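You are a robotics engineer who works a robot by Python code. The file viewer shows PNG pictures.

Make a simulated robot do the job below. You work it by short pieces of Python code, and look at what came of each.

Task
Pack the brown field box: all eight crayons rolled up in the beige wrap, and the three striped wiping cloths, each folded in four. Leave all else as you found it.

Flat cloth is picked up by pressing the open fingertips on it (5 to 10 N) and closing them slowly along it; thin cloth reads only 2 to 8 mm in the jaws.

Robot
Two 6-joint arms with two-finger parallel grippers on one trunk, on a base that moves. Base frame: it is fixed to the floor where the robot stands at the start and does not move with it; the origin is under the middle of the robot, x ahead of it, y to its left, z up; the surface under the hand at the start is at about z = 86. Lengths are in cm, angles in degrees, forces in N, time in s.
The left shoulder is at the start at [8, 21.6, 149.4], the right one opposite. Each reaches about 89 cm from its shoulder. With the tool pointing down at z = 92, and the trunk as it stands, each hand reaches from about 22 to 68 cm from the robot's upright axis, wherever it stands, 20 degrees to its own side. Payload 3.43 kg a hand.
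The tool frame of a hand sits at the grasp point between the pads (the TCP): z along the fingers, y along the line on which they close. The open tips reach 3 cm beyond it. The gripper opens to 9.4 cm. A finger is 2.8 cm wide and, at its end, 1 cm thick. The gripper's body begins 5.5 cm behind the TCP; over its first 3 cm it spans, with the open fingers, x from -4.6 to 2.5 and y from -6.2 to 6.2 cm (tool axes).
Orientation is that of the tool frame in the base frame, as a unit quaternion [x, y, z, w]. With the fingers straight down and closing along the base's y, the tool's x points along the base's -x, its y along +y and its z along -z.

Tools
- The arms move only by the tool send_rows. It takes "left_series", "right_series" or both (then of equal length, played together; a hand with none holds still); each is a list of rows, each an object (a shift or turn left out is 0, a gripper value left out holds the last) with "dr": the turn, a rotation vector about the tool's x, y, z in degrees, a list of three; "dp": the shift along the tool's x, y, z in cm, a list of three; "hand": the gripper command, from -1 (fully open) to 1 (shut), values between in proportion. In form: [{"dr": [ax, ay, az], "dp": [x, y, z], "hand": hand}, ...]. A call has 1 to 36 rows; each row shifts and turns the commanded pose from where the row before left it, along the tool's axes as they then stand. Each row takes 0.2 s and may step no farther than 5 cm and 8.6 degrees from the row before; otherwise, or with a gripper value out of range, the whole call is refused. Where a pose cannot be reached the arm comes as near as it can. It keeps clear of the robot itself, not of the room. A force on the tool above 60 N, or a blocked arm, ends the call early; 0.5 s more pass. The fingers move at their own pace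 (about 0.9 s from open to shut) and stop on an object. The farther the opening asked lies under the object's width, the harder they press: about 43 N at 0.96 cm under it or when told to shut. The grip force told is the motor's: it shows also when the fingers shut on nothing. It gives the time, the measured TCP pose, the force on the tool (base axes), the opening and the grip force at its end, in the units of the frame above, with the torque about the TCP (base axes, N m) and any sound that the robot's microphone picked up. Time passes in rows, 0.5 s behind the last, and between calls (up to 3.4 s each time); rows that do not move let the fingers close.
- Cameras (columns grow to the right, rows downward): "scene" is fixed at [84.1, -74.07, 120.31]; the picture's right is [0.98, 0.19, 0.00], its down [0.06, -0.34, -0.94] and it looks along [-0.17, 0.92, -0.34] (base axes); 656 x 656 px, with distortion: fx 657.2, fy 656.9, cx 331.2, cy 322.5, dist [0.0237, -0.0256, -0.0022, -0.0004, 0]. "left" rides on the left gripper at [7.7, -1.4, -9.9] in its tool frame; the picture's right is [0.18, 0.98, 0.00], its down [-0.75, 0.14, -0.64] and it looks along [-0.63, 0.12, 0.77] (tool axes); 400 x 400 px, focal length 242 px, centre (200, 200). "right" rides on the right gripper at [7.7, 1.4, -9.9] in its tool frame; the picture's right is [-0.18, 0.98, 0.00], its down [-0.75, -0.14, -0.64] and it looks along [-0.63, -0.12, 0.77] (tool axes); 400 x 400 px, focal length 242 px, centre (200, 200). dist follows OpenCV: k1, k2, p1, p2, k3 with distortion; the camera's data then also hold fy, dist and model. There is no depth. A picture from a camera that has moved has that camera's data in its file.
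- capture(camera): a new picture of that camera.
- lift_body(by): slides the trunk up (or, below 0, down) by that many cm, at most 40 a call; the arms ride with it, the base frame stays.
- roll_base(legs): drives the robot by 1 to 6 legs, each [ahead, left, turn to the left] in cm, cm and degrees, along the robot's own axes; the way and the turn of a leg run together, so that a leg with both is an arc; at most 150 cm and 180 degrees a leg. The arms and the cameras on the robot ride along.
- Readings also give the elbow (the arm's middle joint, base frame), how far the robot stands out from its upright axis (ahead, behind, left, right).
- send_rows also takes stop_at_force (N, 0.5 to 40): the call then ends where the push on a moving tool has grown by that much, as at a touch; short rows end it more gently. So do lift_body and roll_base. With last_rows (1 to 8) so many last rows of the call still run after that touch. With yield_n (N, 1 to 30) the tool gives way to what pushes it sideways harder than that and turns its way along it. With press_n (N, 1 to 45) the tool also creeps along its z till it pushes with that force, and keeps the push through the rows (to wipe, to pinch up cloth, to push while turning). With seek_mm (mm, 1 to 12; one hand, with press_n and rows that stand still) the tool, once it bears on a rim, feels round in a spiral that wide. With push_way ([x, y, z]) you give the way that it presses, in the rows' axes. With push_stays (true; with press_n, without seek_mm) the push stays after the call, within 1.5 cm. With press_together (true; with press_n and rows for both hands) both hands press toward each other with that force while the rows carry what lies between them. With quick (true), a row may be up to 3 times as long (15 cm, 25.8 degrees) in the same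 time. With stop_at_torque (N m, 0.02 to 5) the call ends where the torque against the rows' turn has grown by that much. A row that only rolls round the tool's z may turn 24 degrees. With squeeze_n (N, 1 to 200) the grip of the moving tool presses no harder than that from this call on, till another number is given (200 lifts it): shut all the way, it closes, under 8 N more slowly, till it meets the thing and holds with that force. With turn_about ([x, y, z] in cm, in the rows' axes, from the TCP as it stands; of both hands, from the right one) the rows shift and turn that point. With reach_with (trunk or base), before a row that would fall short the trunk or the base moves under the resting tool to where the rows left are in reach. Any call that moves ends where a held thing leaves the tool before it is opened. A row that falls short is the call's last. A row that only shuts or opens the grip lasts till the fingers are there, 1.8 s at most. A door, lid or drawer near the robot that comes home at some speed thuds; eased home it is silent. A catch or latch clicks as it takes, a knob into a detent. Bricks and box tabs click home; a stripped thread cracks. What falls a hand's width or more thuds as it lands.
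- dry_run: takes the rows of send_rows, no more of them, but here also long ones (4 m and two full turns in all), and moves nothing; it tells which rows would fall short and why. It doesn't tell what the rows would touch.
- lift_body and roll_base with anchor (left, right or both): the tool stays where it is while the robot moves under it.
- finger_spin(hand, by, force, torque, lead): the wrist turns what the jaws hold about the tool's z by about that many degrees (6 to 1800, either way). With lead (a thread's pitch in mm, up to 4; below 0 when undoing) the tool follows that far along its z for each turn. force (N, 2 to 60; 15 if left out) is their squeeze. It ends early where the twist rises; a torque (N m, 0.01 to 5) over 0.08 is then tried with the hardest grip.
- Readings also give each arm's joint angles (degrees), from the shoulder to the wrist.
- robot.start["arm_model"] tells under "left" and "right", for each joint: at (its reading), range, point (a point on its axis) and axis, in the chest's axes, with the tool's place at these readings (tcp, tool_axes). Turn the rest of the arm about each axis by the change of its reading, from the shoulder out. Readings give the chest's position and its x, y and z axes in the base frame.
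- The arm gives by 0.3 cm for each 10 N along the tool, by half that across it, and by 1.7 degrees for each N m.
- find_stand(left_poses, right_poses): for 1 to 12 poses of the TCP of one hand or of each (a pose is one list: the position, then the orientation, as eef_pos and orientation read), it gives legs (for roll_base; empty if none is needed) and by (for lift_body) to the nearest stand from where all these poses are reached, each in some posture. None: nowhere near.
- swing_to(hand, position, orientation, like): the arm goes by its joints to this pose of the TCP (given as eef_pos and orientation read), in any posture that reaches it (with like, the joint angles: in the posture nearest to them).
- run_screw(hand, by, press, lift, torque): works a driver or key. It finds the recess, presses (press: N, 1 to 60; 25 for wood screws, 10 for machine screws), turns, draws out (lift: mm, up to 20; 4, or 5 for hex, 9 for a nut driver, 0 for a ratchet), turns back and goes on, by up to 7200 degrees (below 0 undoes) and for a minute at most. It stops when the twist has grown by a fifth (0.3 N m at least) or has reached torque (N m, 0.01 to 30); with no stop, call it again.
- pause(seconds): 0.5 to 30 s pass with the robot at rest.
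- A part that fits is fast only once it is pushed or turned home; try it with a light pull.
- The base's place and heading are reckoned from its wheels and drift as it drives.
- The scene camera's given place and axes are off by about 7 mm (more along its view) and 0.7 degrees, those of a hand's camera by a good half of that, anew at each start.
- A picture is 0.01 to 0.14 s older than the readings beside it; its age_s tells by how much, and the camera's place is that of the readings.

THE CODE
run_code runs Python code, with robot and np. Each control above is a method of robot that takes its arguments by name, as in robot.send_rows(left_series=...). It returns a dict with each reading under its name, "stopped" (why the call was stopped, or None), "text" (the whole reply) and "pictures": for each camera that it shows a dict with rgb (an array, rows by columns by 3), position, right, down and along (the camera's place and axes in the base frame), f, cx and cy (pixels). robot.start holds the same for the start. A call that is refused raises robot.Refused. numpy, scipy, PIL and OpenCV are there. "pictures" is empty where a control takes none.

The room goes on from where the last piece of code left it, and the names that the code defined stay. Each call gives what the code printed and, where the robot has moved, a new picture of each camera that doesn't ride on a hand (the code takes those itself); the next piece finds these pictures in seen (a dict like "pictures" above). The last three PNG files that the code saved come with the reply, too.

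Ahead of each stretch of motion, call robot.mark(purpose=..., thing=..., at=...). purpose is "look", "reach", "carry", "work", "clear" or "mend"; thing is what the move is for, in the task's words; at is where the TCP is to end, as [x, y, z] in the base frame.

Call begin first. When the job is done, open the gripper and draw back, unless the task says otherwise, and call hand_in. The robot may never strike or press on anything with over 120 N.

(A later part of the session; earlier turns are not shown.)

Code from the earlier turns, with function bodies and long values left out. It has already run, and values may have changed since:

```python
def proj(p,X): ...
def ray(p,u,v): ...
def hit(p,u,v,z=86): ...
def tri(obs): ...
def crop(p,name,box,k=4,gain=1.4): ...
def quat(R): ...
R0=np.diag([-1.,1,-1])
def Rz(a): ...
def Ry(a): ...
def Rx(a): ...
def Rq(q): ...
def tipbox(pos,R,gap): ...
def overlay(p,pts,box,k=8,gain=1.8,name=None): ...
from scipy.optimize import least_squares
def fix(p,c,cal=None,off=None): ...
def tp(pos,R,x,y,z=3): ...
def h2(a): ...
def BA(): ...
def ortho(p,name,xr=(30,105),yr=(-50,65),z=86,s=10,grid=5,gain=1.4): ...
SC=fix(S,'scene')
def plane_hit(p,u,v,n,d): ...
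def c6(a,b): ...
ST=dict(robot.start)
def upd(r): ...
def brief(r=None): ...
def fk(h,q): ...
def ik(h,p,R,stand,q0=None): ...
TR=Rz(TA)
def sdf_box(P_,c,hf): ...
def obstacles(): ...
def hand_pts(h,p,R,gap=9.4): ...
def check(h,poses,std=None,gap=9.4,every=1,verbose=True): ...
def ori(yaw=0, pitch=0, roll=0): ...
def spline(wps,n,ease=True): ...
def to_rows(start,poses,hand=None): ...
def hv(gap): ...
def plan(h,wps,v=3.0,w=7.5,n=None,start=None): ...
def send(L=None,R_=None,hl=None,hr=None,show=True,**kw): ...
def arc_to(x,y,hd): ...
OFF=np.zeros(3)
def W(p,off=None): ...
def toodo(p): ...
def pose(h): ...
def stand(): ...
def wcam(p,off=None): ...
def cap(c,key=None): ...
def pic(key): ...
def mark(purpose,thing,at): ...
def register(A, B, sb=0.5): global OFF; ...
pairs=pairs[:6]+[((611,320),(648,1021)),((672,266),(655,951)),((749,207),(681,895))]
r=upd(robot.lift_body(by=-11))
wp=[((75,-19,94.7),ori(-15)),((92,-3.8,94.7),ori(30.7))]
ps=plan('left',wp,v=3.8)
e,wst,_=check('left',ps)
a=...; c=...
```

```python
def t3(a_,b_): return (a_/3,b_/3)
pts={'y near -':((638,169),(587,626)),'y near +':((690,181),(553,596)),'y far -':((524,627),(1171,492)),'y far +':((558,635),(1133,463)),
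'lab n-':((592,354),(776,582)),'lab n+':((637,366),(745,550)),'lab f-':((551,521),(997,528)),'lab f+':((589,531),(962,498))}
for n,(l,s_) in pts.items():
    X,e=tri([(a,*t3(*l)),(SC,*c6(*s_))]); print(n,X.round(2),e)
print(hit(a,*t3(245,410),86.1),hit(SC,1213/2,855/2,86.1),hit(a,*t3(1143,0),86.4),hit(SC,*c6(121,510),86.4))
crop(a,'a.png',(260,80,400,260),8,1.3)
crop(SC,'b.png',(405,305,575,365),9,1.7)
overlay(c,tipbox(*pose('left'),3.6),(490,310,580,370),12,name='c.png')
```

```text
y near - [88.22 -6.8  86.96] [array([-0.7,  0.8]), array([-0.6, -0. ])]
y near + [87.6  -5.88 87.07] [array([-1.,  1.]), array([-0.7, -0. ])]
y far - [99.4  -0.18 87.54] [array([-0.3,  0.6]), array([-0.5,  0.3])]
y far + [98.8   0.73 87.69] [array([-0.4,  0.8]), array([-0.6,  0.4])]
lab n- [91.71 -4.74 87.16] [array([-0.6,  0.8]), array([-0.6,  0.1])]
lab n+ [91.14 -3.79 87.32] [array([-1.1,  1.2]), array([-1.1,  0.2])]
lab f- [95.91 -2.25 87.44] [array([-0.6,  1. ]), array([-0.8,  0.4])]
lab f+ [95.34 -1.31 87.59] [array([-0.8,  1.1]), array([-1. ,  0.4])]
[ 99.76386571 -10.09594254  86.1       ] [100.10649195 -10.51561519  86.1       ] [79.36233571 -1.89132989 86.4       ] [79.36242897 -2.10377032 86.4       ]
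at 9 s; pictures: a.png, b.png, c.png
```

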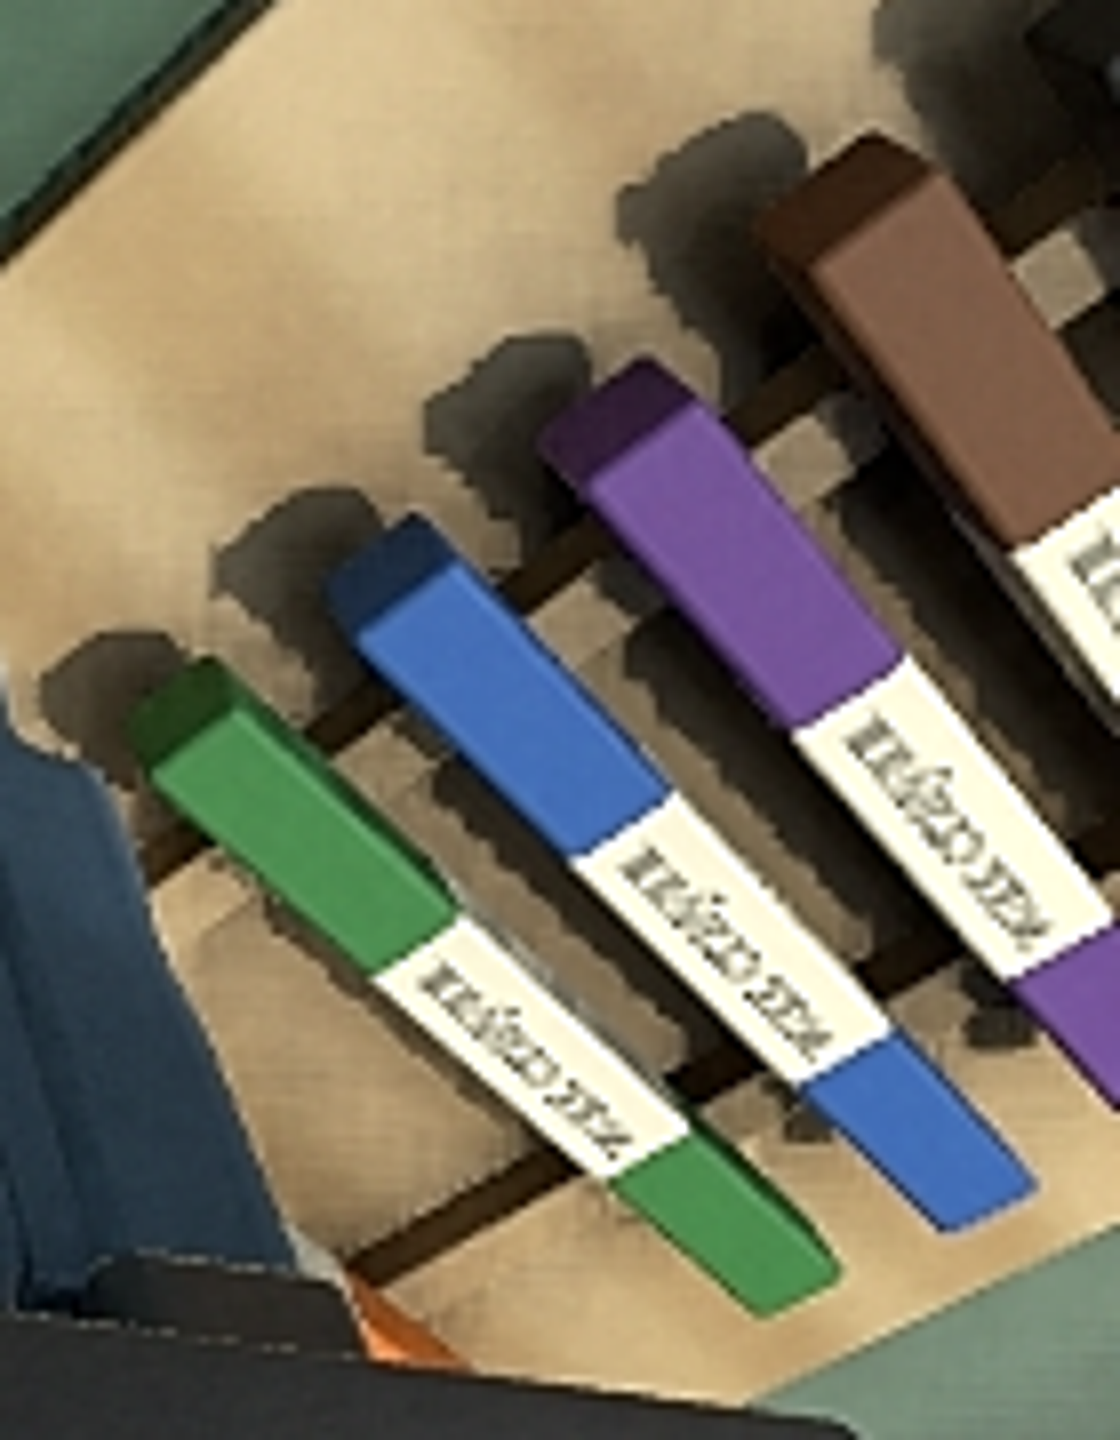

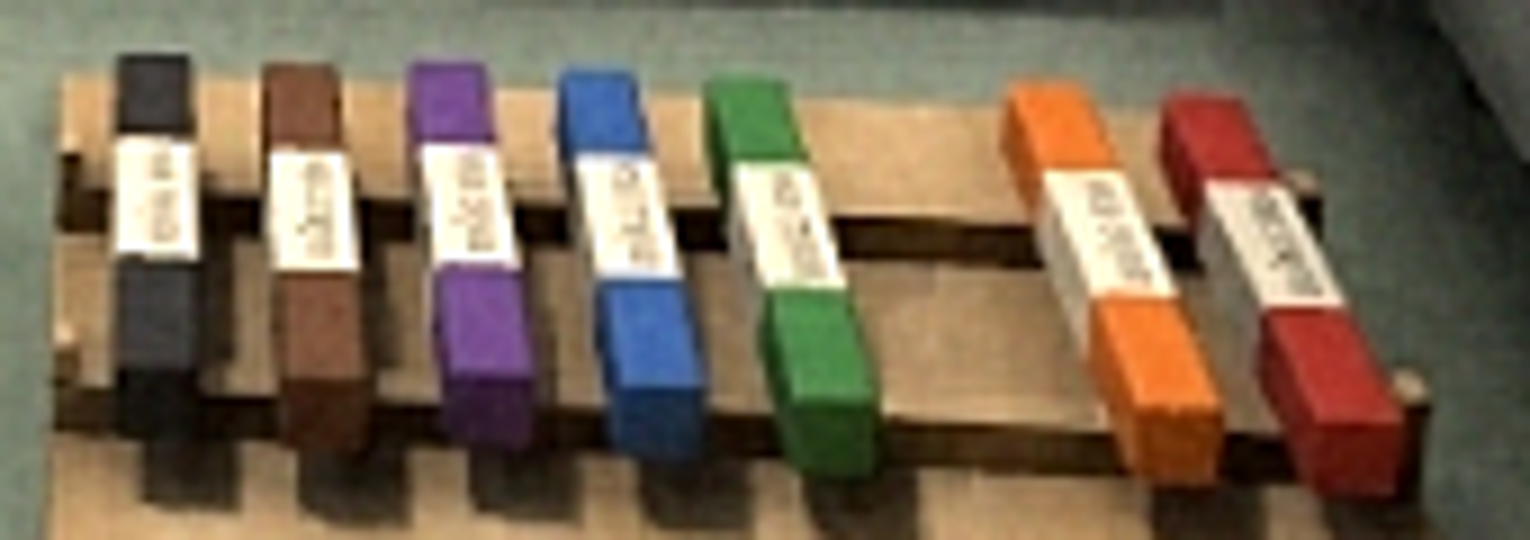

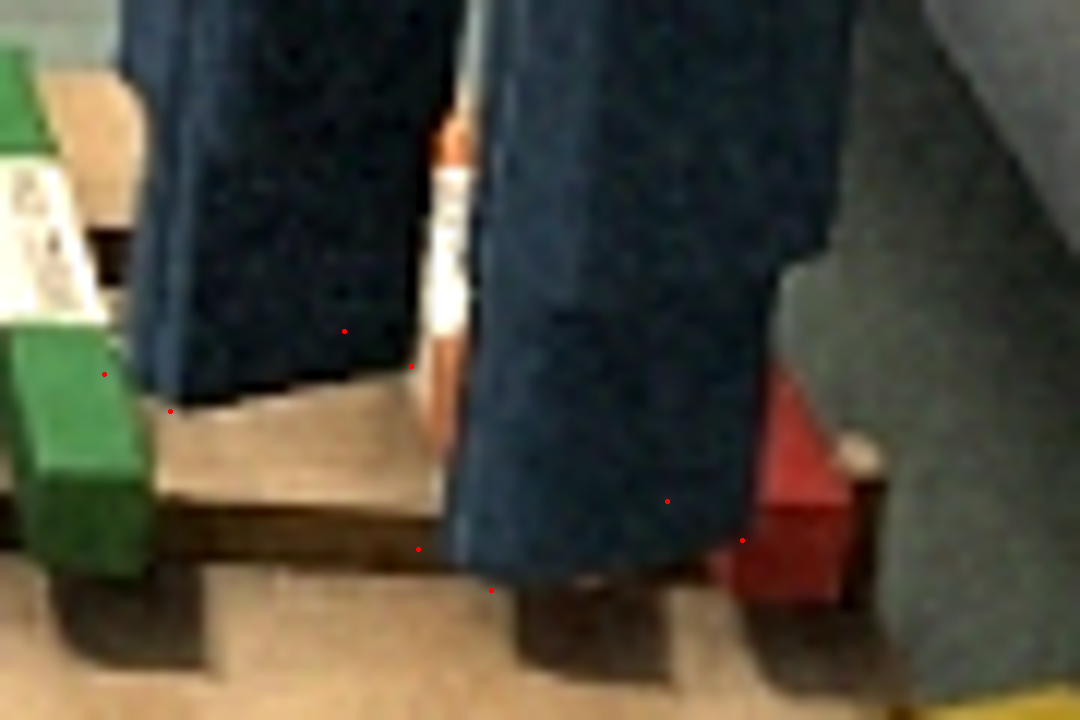

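```python
def l8(u,v): return (260+u/8,80+v/8)
def s9(u,v): return (405+u/9,305+v/9)
for n,(l,s_) in {'g n-':((239,711),(790,400)),'g n+':((152,773),(878,402)),'g f-':((843,1273),(706,75)),'g f+':((765,1319),(783,77)),'b n-':((453,561),(613,387)),'b n+':((357,635),(705,387)),'b f-':((1039,1188),(560,66)),'b f+':((950,1235),(633,68)),'p-':((697,398),(445,374)),'p+':((585,485),(533,375)),'br-':((935,168),(280,378)),'br+':((814,263),(368,380))}.items():
    X,e=tri([(a,*l8(*l)),(SC,*s9(*s_))]); print(n,X.round(2),e)
for q in [(117,367),(200,368),(1130,411),(1222,412),(1311,422),(1404,423),(1005,81),(1081,82),(1163,92),(1240,94)]: print(hit(SC,*s9(*q),88.45).round(2))
Ry_=Rz(30.6)@Ry(-2.7)@R0
tip=np.array([93.5,-3.0,86.65]); G=tip-3*Ry_[:,2]
mark('reach','yellow crayon',G)
ps=plan('left',[(G+[0,0,5.0],Ry_)],v=1); check('left',ps,gap=3)
send(L=ps,hl=hv(3.0))
dz=G[2]-pose('left')[0][2]; print(pose('left')[0],G,dz)
r=upd(robot.lift_body(by=float(dz),stop_at_force=8)); brief(r); print(pose('left')[0])
a=cap('left','y2L'); c=cap('scene','y2S')
crop(a,'a.png',(50,0,350,260),3,1.3); crop(c,'b.png',(470,330,610,420),8,1.7)
```

```text
g n- [89.04  2.98 88.34] [array([-0.,  0.]), array([-0.,  0.])]
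g n+ [90.13  2.99 88.38] [array([-0.8,  0.7]), array([-0.7,  0.1])]
g f- [88.13 15.04 88.75] [array([-0.2,  0.1]), array([-0.1, -0. ])]
g f+ [89.25 15.4  88.65] [array([-0.7,  0.4]), array([-0.6,  0. ])]
b n- [86.7   2.93 88.38] [array([ 0.4, -0.3]), array([0.3, 0. ])]
b n+ [87.83  2.94 88.47] [array([-0.8,  0.5]), array([-0.5, -0. ])]
b f- [85.89 15.18 88.72] [array([-0.3,  0.1]), array([-0.2, -0. ])]
b f+ [86.98 15.29 88.71] [array([-0.6,  0.2]), array([-0.4, -0.1])]
p- [84.41  2.97 88.38] [array([ 0.4, -0.2]), array([0.2, 0.1])]
p+ [85.55  3.   88.46] [array([-0.4,  0.2]), array([-0.2, -0.1])]
br- [82.18  2.43 88.37] [array([ 0.7, -0.3]), array([0.3, 0.1])]
br+ [83.3   2.41 88.47] [array([-0.9,  0.4]), array([-0.4, -0.1])]
[79.91  2.27 88.45]
[81.04  2.44 88.45]
[93.53  3.14 88.45]
[94.75  3.33 88.45]
[95.89  3.18 88.45]
[97.11  3.37 88.45]
[92.76 16.41 88.45]
[93.92 16.57 88.45]
[95.14 16.32 88.45]
[96.3  16.43 88.45]
left ik err 0.0 {'shelf': np.float64(3.0), 'wall': np.float64(2.7)} qmin [ 52.  52.  35.  -2. -88.  39.] qmax [ 52.  53.  37.  -1. -86.  41.]
t 9.9 stopped None base [7.69, 1.84, -62.1] chest z 138.42
  left [93.28, -4.96, 94.74] ypr [29.4 -2.8 -0. ] F [-1.3, 0.3, 1.1] gap 3.0 grip 0.1 q [52.4, 53.0, 0.0, 35.9, -1.8, -86.6, 39.1]
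  right [16.78, -43.29, 87.98] ypr [-61.8   0.    0. ] F [0.0, 0.1, 0.7] gap 9.41 grip 0.1 q [-13.1, 3.2, 0.0, 104.4, 0.0, -107.6, 13.1]
  >> ["left joints allow a turn about the tool's z of: [210.0, -130.0]"]
[93.37795683 -3.10053827 94.74      ] [93.37836049 -3.0719374  89.64666962] -5.093330375114064
t 13.7 stopped None base [7.69, 1.84, -62.1] chest z 133.6
  left [93.3, -5.01, 89.67] ypr [29.4 -2.8 -0. ] F [-0.7, 0.4, 0.2] gap 3.0 grip 0.0 q [52.3, 53.2, 0.0, 35.0, -1.8, -85.9, 39.2]
  right [16.77, -43.28, 82.83] ypr [-61.8   0.1  -0.1] F [-0.7, -1.1, 0.7] gap 9.41 grip 0.1 q [-13.1, 3.1, 0.0, 103.9, 0.0, -107.0, 13.1]
[93.39920641 -3.15002014 89.67      ]
at 14 s; pictures: scene, a.png, b.png
```

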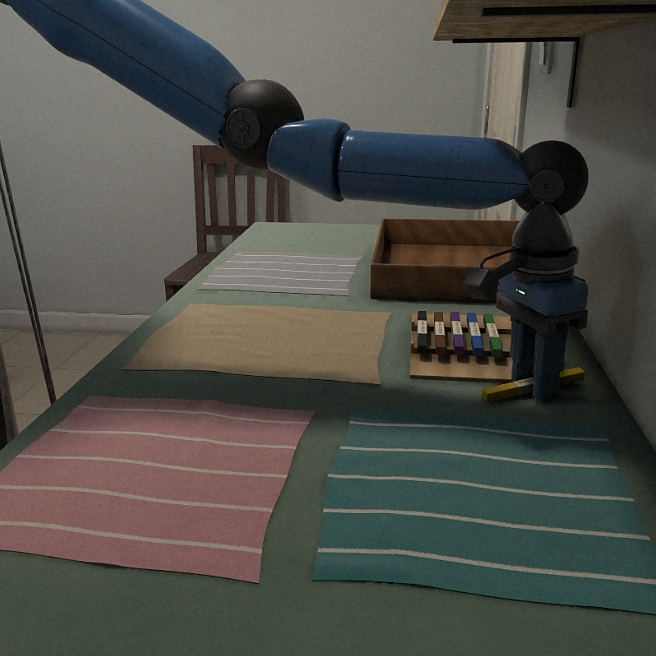

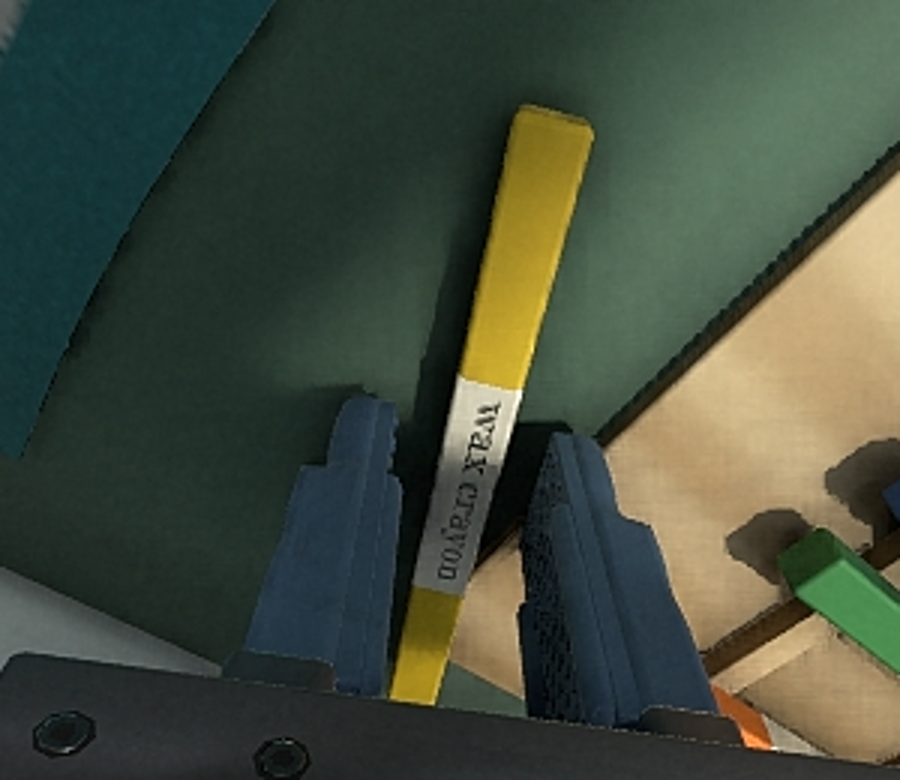

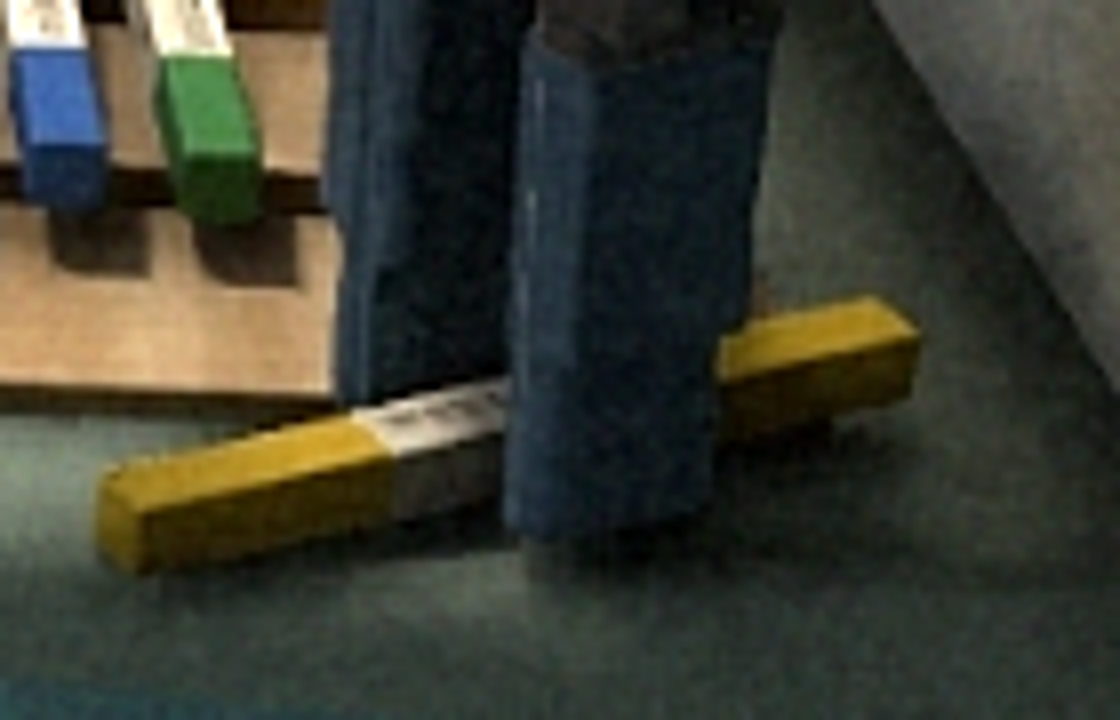

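```python
r=upd(robot.send_rows(left_series=[{'hand':1}],squeeze_n=12)); brief(r)
if 0.7<r['left_finger_gap']<1.4:
    mark('carry','yellow crayon',(91.42,9.5,90.8))
    p,R=pose('left')
    ps=plan('left',[(p+[-.2,.3,3.2],R),((92,5,93.6),ori(75)),((91.42,9.5,92.8),ori(90))],v=2.2); check('left',ps,gap=1.1); print(len(ps))
    send(L=ps); print(pose('left')[0])
    a=cap('left','y3L'); c=cap('scene','y3S')
    crop(a,'a.png',(0,0,400,260),3,1.3); crop(c,'b.png',(450,280,590,390),8,1.7)
    ortho(a,'c.png',xr=(80,102),yr=(0,20),z=88.5,s=45,grid=2,gain=1.2)
```

```text
t 15.4 stopped None base [7.69, 1.84, -62.1] chest z 133.61
  left [93.3, -5.0, 89.65] ypr [29.1 -2.9  0.1] F [-0.6, 1.4, 0.8] gap 1.15 grip 9.0 q [52.4, 53.5, 0.0, 34.4, -1.9, -85.7, 38.7]
  right [16.75, -43.28, 82.83] ypr [-61.8   0.    0. ] F [-0.8, -1.1, 0.6] gap 9.41 grip 0.0 q [-13.1, 3.1, 0.0, 103.9, 0.0, -107.0, 13.1]
  >> ["left joints allow a turn about the tool's z of: [210.0, -130.0]"]
left ik err 0.0 {'wall': np.float64(2.4)} qmin [ 52.  48.  40.  -2. -99.  38.] qmax [ 64.  52.  51.  -0. -91.  90.]
13
t 18.5 stopped None base [7.69, 1.84, -62.1] chest z 133.6
  left [91.57, 7.7, 92.8] ypr [92.4 -0.2 -0. ] F [-0.5, 1.5, -1.7] gap 1.15 grip 9.1 q [64.5, 47.7, 0.0, 51.4, -0.1, -99.1, 89.8]
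  right [16.77, -43.27, 82.84] ypr [-61.8   0.    0. ] F [-0.9, -1.1, 0.6] gap 9.41 grip 0.0 q [-13.1, 3.1, 0.0, 103.9, 0.0, -107.0, 13.1]
  >> ["left joints allow a turn about the tool's z of: [260.0, -80.0]"]
[91.35050593  9.51251619 92.8       ]
at 18 s; pictures: scene, a.png, b.png, c.png
```

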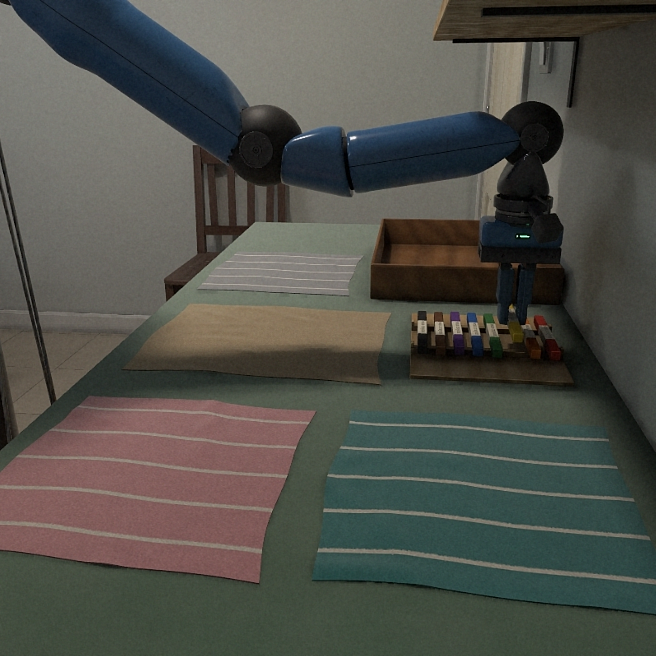

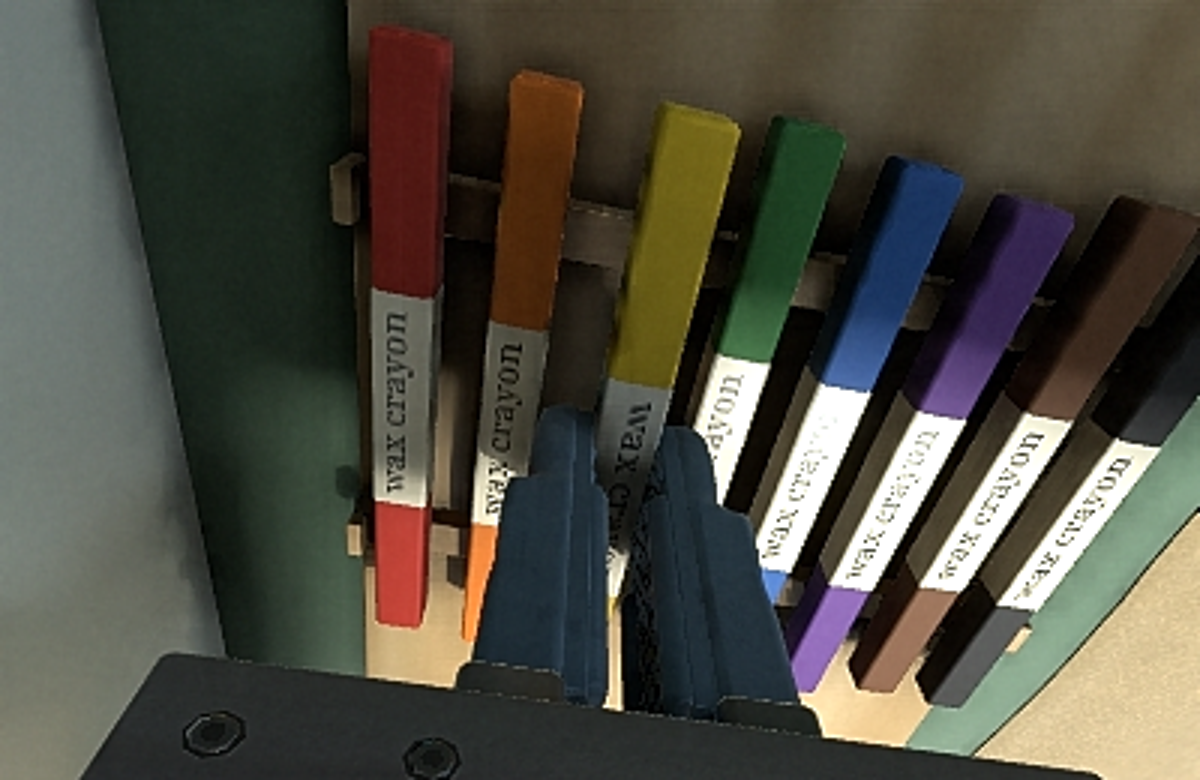

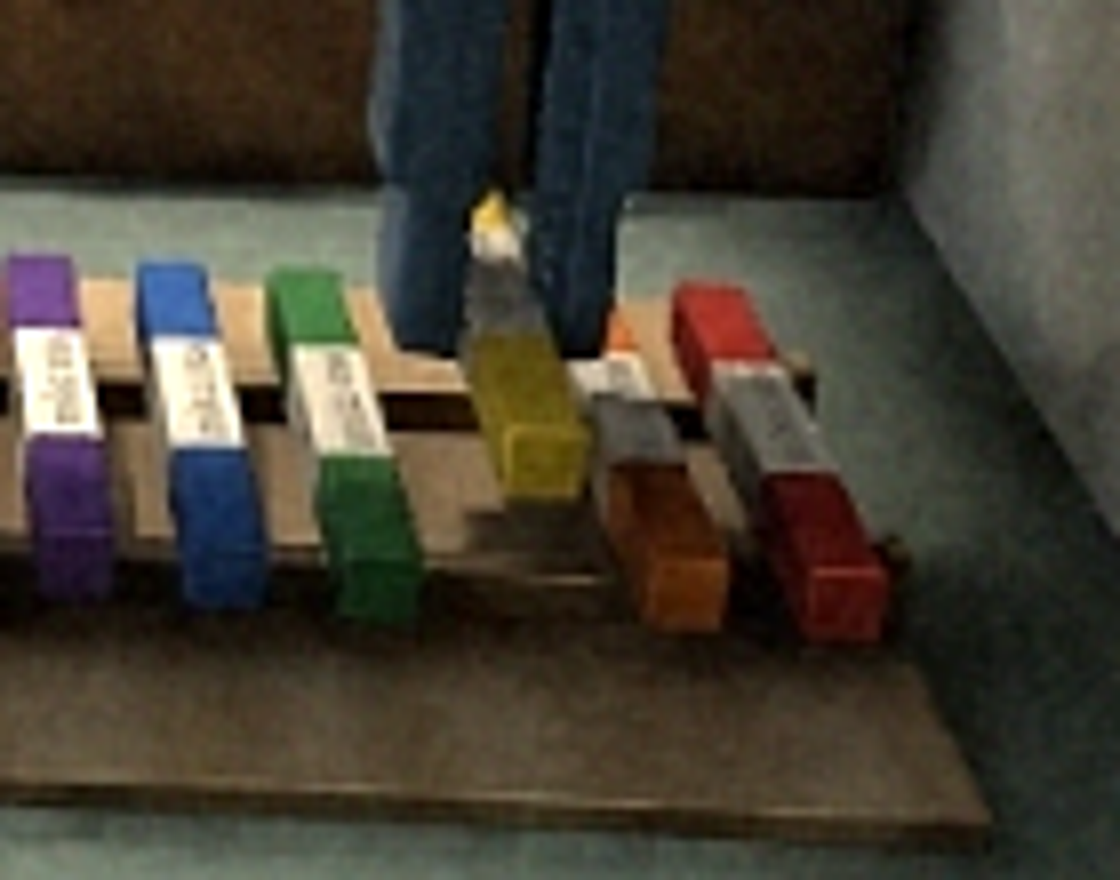

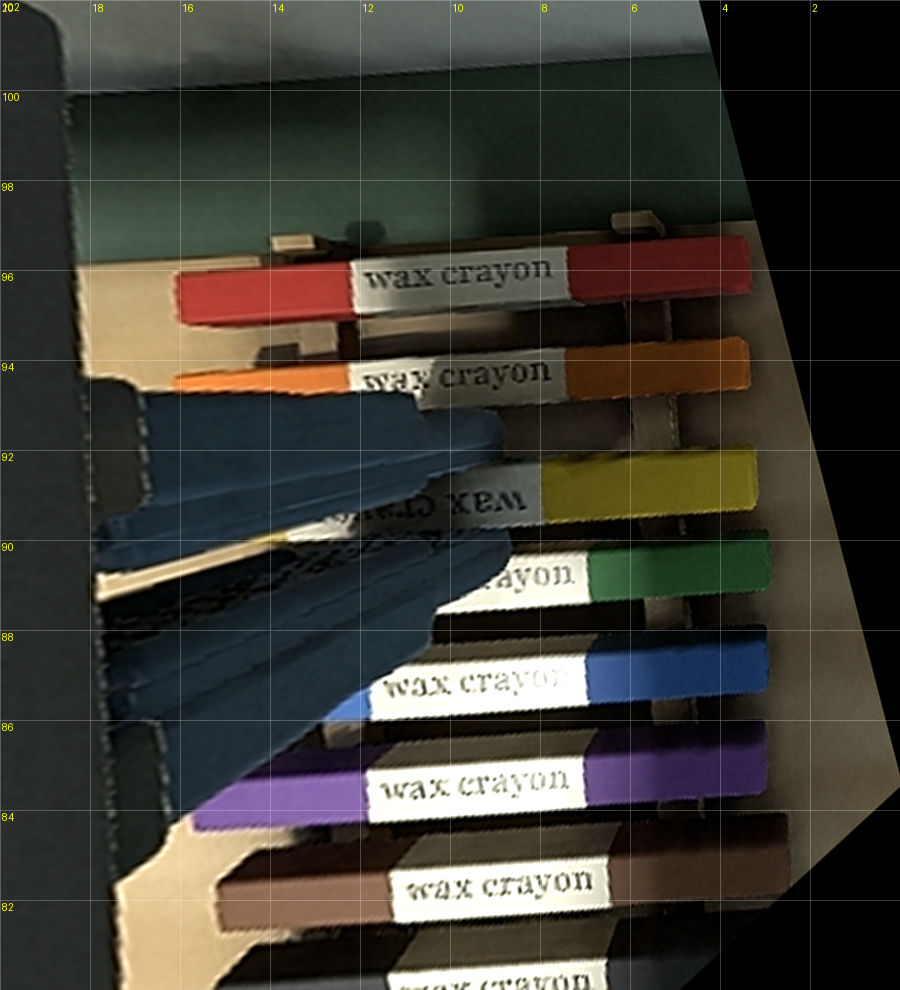

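```python
ps=plan('left',[((91.35,9.6,90.55),ori(90))],v=.6)
r=send(L=ps,stop_at_force=5); print(pose('left')[0])
p,R=pose('left')
mark('reach','four far crayons',(92.7,9.6,90.5))
ps=[(p,R)]*3+[(p+[0,0,.7],R),(p+[0,0,1.5],ori(90))]
top=np.array([92.7,9.6,92.3])
ps+=[(ps[-1][0]+(top-ps[-1][0])*t,ori(90)) for t in (.15,.4,.7,.9,1,1)]
hl=[hv(1.5)]*5+[hv(1.5),hv(4),hv(6.5),hv(8.8),hv(8.8),hv(8.8)]
r=send(L=ps,hl=hl); print(pose('left')[0])
a=cap('left','g1L'); c=cap('scene','g1S')
crop(a,'a.png',(0,0,400,260),3,1.3); crop(c,'b.png',(450,280,590,390),8,1.7)
ortho(a,'c.png',xr=(80,102),yr=(0,20),z=88.35,s=45,grid=2,gain=1.2)
```

```text
t 20.3 stopped stopped in row 5 (left hand): the force on the tool changed by as much as was asked; the commanded pose now lies on the row's line, as far along as the tool got base [7.69, 1.84, -62.1] chest z 133.6
  left [91.6, 7.76, 90.66] ypr [92.3 -0.2 -0. ] F [-0.7, 0.9, 0.6] gap 1.15 grip 8.7 q [64.5, 47.7, 0.0, 47.5, -0.1, -95.3, 89.7]
  right [16.77, -43.27, 82.83] ypr [-61.8   0.    0. ] F [-0.8, -1.2, 0.5] gap 9.41 grip 0.0 q [-13.1, 3.1, 0.0, 103.9, 0.0, -107.0, 13.1]
  >> ["left joints allow a turn about the tool's z of: [260.0, -80.0]", "stopped in row 5 (left hand): the force on the tool changed by as much as was asked; the commanded pose now lies on the row's line, as far along as the tool got"]
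[91.3789894  9.5732508 90.66     ]
t 22.6 stopped None base [7.69, 1.84, -62.1] chest z 133.6
  left [92.93, 7.78, 92.29] ypr [92.3  0.3  0. ] F [-1.8, -0.1, 0.3] gap 8.76 grip 0.0 q [64.6, 51.4, 0.0, 43.3, 0.3, -94.7, 89.6]
  right [16.78, -43.27, 82.83] ypr [-61.8   0.    0. ] F [-0.8, -1.4, 0.7] gap 9.41 grip 0.0 q [-13.1, 3.1, 0.0, 103.9, 0.0, -107.0, 13.1]
  >> ["left joints allow a turn about the tool's z of: [260.0, -80.0]"]
[92.70806743  9.62665106 92.29      ]
at 23 s; pictures: scene, a.png, b.png, c.png
```

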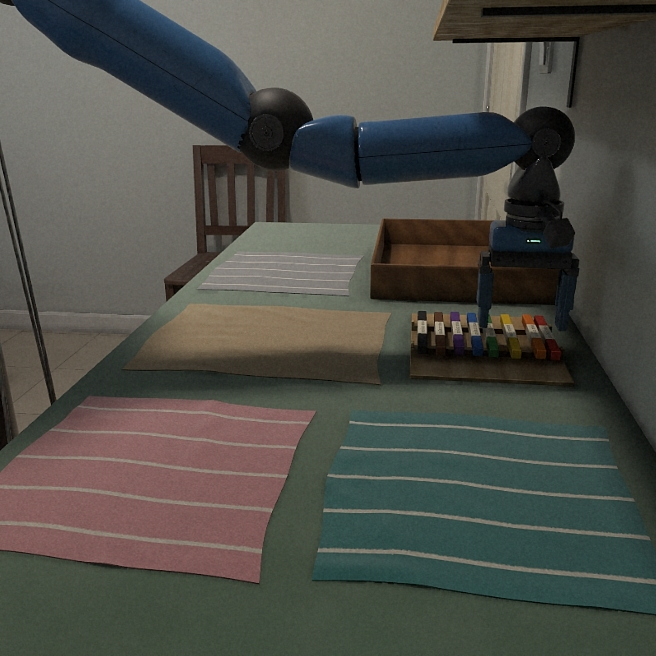

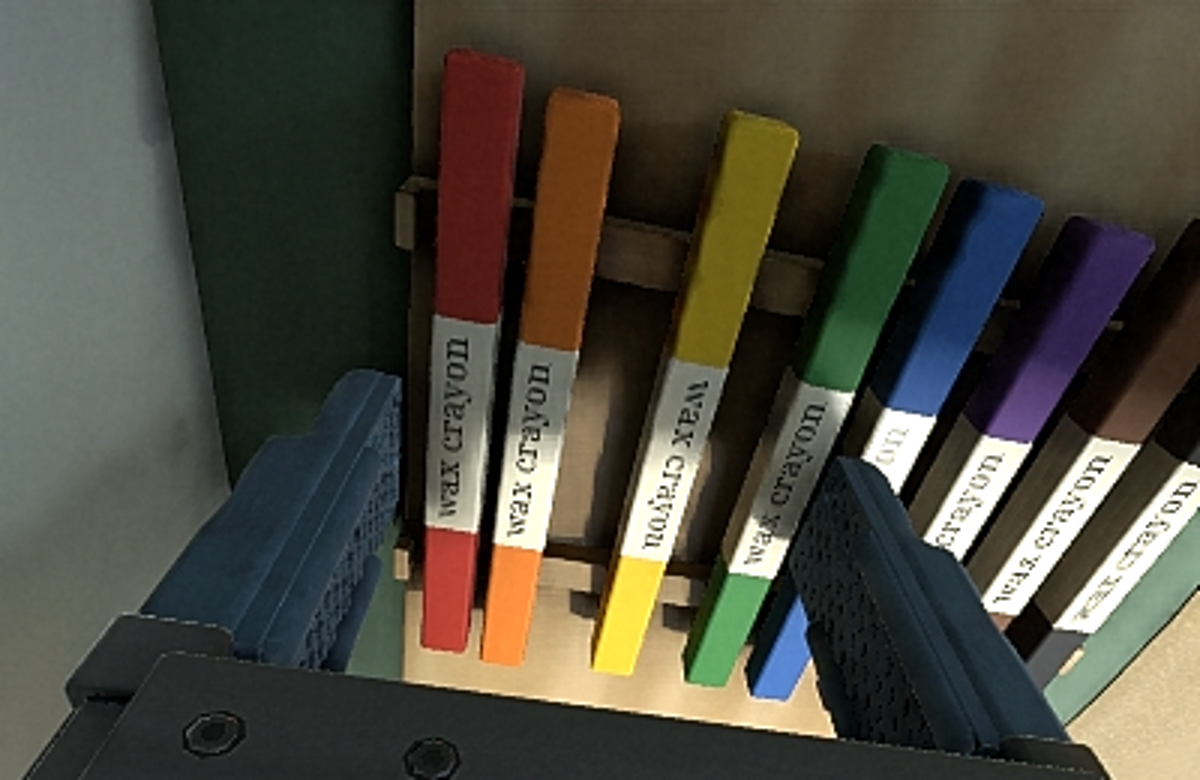

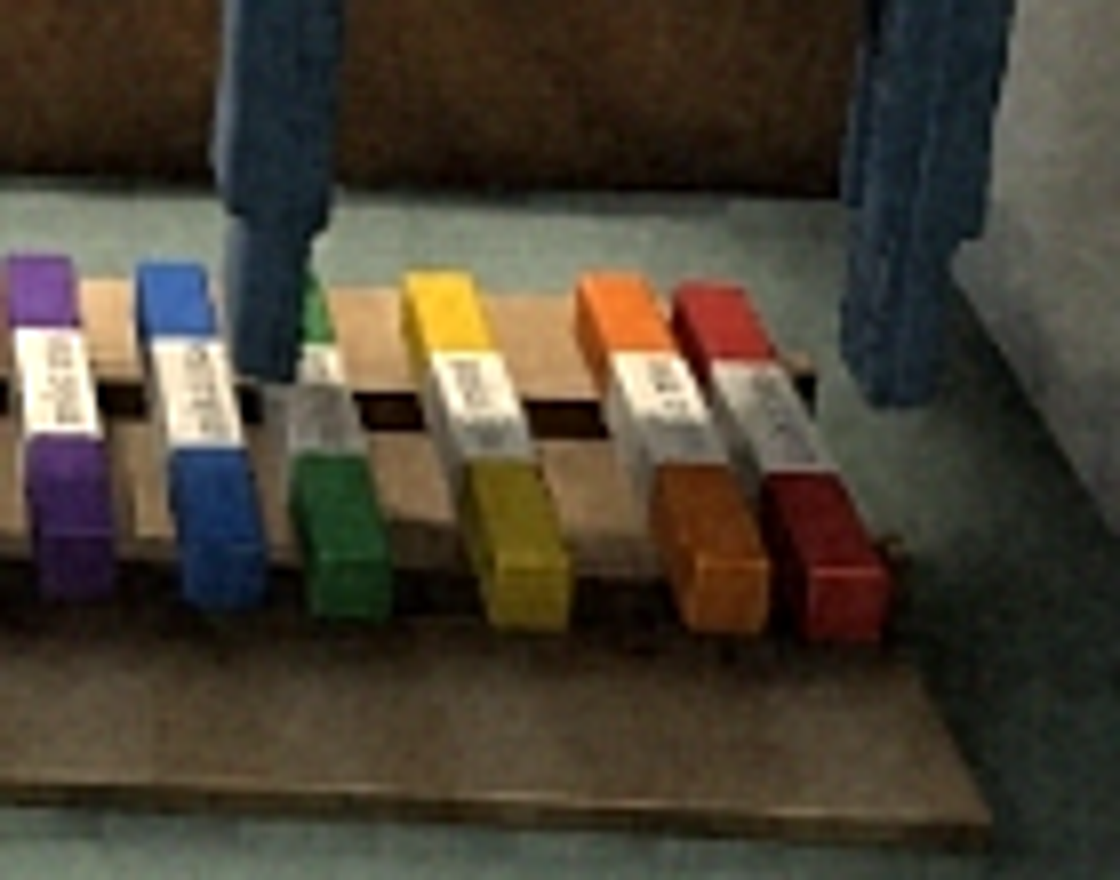

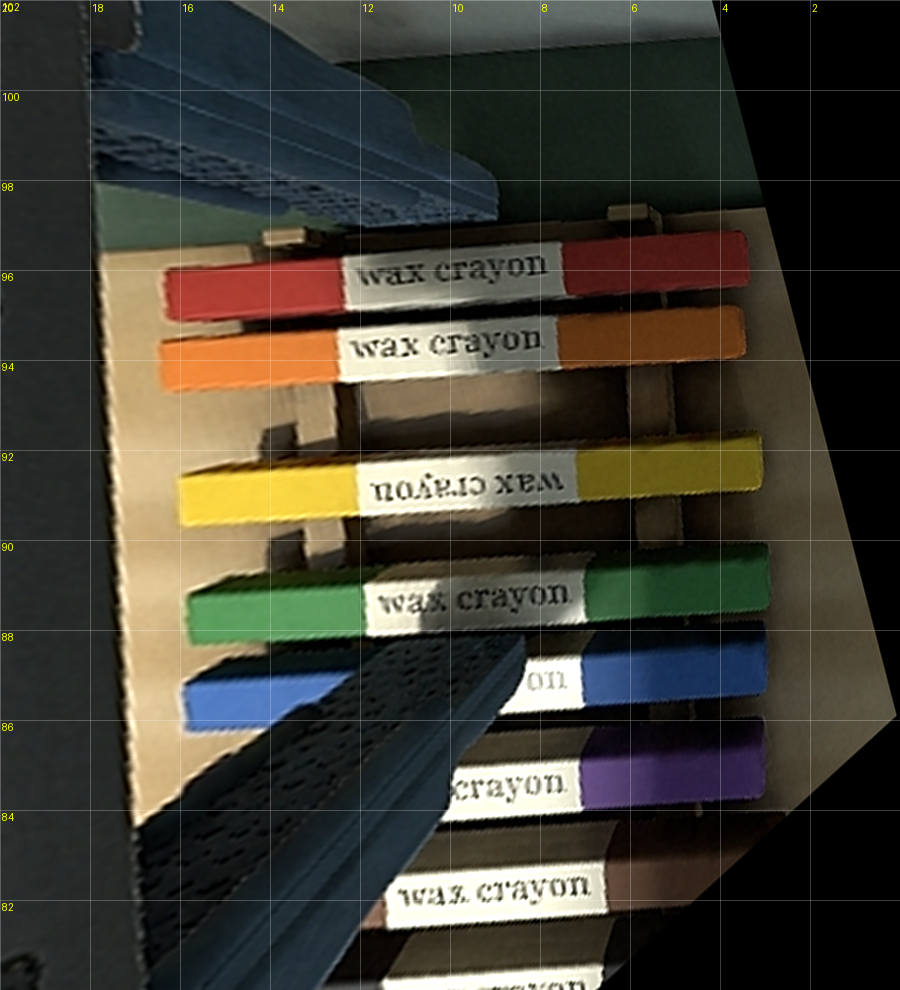

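```python
mark('mend','blue crayon',(91.6,9.6,91.35))
ps=plan('left',[((92.4,9.6,91.55),ori(90))],n=3)
send(L=ps,hl=-1,show=False)
p,R=pose('left'); print(p)
ps=[(p,R)]*2+[(p+TR@[-.2*i,0,0],R) for i in (1,2,3,4)]
r=send(L=ps,press_n=3); print(pose('left')[0])
a=cap('left','g2L'); c=cap('scene','g2S')
crop(c,'b.png',(450,280,590,390),8,1.7)
ortho(a,'c.png',xr=(80,102),yr=(0,20),z=88.35,s=45,grid=2,gain=1.2)
```

```text
[92.40866444  9.59912205 91.59      ]
t 25.3 stopped None base [7.7, 1.84, -62.1] chest z 133.61
  left [91.85, 7.74, 91.57] ypr [92.4 -0.1  0.2] F [-0.1, 0.9, 3.0] gap 9.34 grip 0.1 q [64.5, 48.6, 0.0, 47.3, -0.1, -96.2, 89.8]
  right [16.75, -43.29, 82.82] ypr [-61.8   0.    0. ] F [-0.8, -1.3, 0.6] gap 9.41 grip 0.0 q [-13.1, 3.1, 0.0, 103.9, 0.0, -107.0, 13.1]
  >> ["left joints allow a turn about the tool's z of: [260.0, -80.0]"]
[91.62941288  9.55953654 91.57      ]
at 25 s; pictures: scene, b.png, c.png
```

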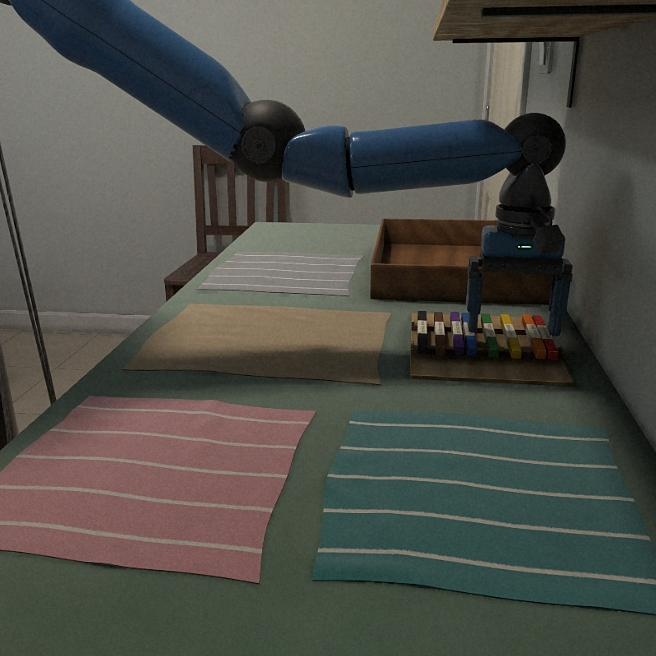

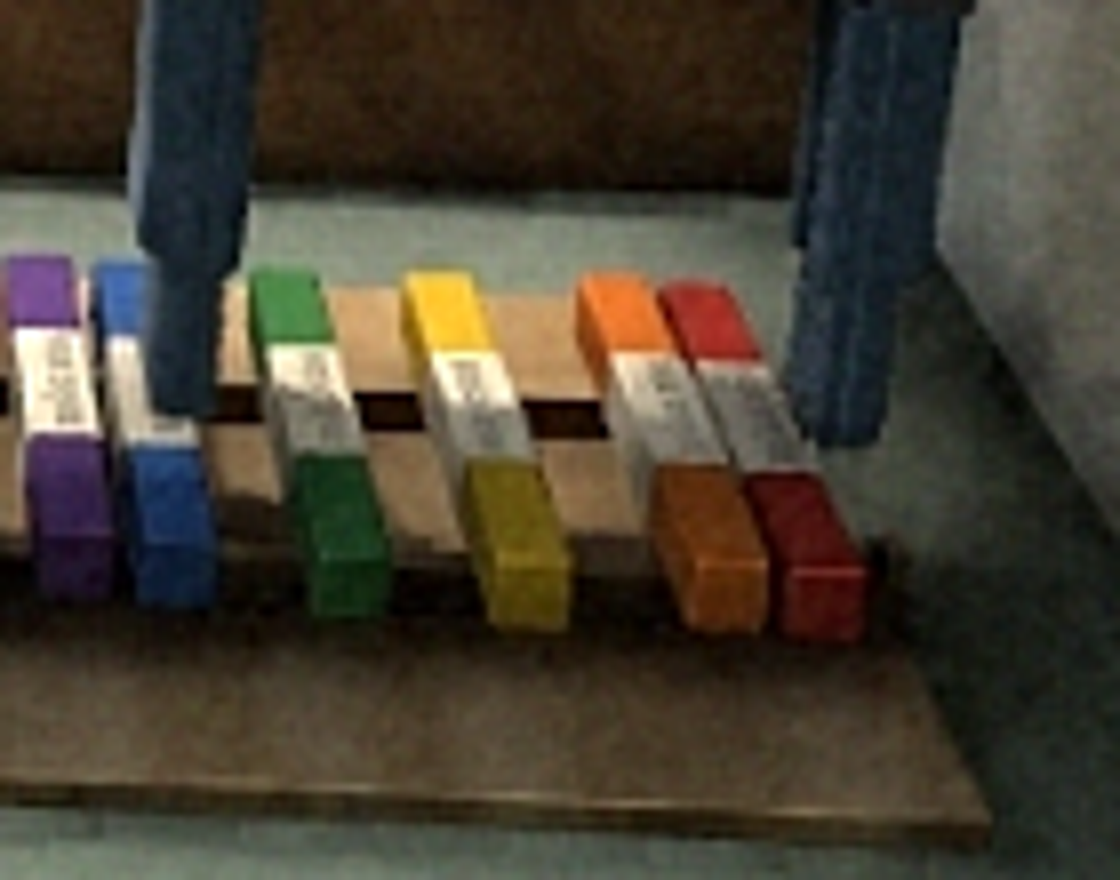

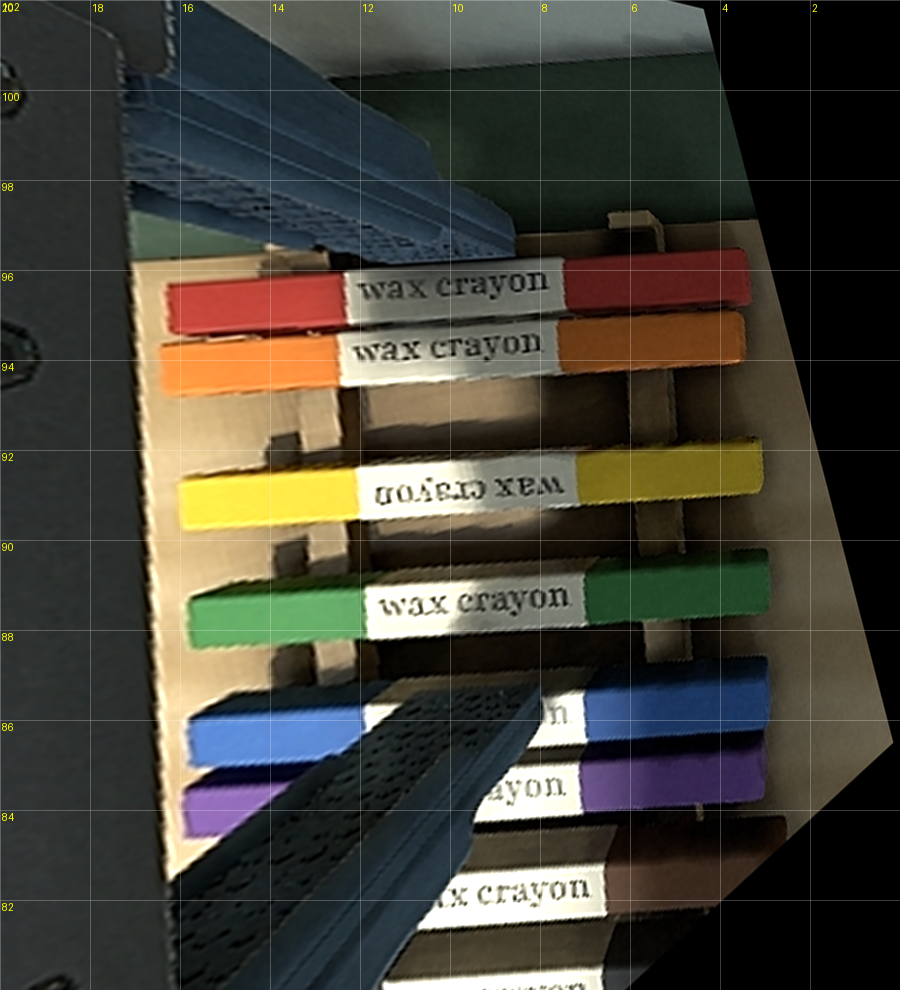

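```python
mark('reach','four far crayons',(92.45,9.7,90.65))
p,R=pose('left'); R=ori(90)
ps=[(p+[0,0,.35],R),(np.array([92.05,9.65,92.0]),R),(np.array([92.45,9.7,91.9]),R),(np.array([92.45,9.7,91.7]),R)]+[(np.array([92.45,9.7,z]),R) for z in (91.4,91.1,90.85,90.65)]
r=send(L=ps,stop_at_force=6); print(pose('left')[0])
if pose('left')[0][2]<90.9:
    p,R=pose('left')
    gs=np.linspace(9.0,4.7,9)
    r=send(L=[(p,R)]*10,hl=[hv(g_) for g_ in gs]+[1],squeeze_n=18)
a=cap('left','g3L'); c=cap('scene','g3S')
crop(c,'b.png',(450,280,590,390),8,1.7); crop(a,'a.png',(0,0,400,260),3,1.3)
```

```text
t 27.2 stopped None base [7.69, 1.84, -62.1] chest z 133.6
  left [92.58, 7.8, 90.44] ypr [91.9 -0.2 -0.1] F [-1.8, 0.6, 0.5] gap 9.36 grip 0.0 q [64.5, 50.5, 0.0, 41.7, -0.2, -92.1, 89.3]
  right [16.77, -43.28, 82.83] ypr [-61.8   0.    0. ] F [-0.8, -1.2, 0.6] gap 9.41 grip 0.1 q [-13.1, 3.1, 0.0, 103.9, 0.0, -107.0, 13.1]
  >> ["left joints allow a turn about the tool's z of: [260.0, -80.0]"]
[92.3576755   9.63785355 90.44      ]
t 35.6 stopped None base [7.69, 1.84, -62.1] chest z 133.6
  left [92.67, 7.83, 90.44] ypr [91.9 -0.2 -0.4] F [-1.7, 0.3, 0.7] gap 4.68 grip 15.7 q [64.5, 50.5, 0.0, 41.7, -0.3, -91.8, 89.3]
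  right [16.77, -43.28, 82.83] ypr [-61.8   0.    0. ] F [-0.9, -1.3, 0.8] gap 9.41 grip 0.0 q [-13.1, 3.1, 0.0, 103.9, 0.0, -107.0, 13.1]
  >> ["left joints allow a turn about the tool's z of: [260.0, -80.0]"]
at 36 s; pictures: scene, b.png, a.png
```

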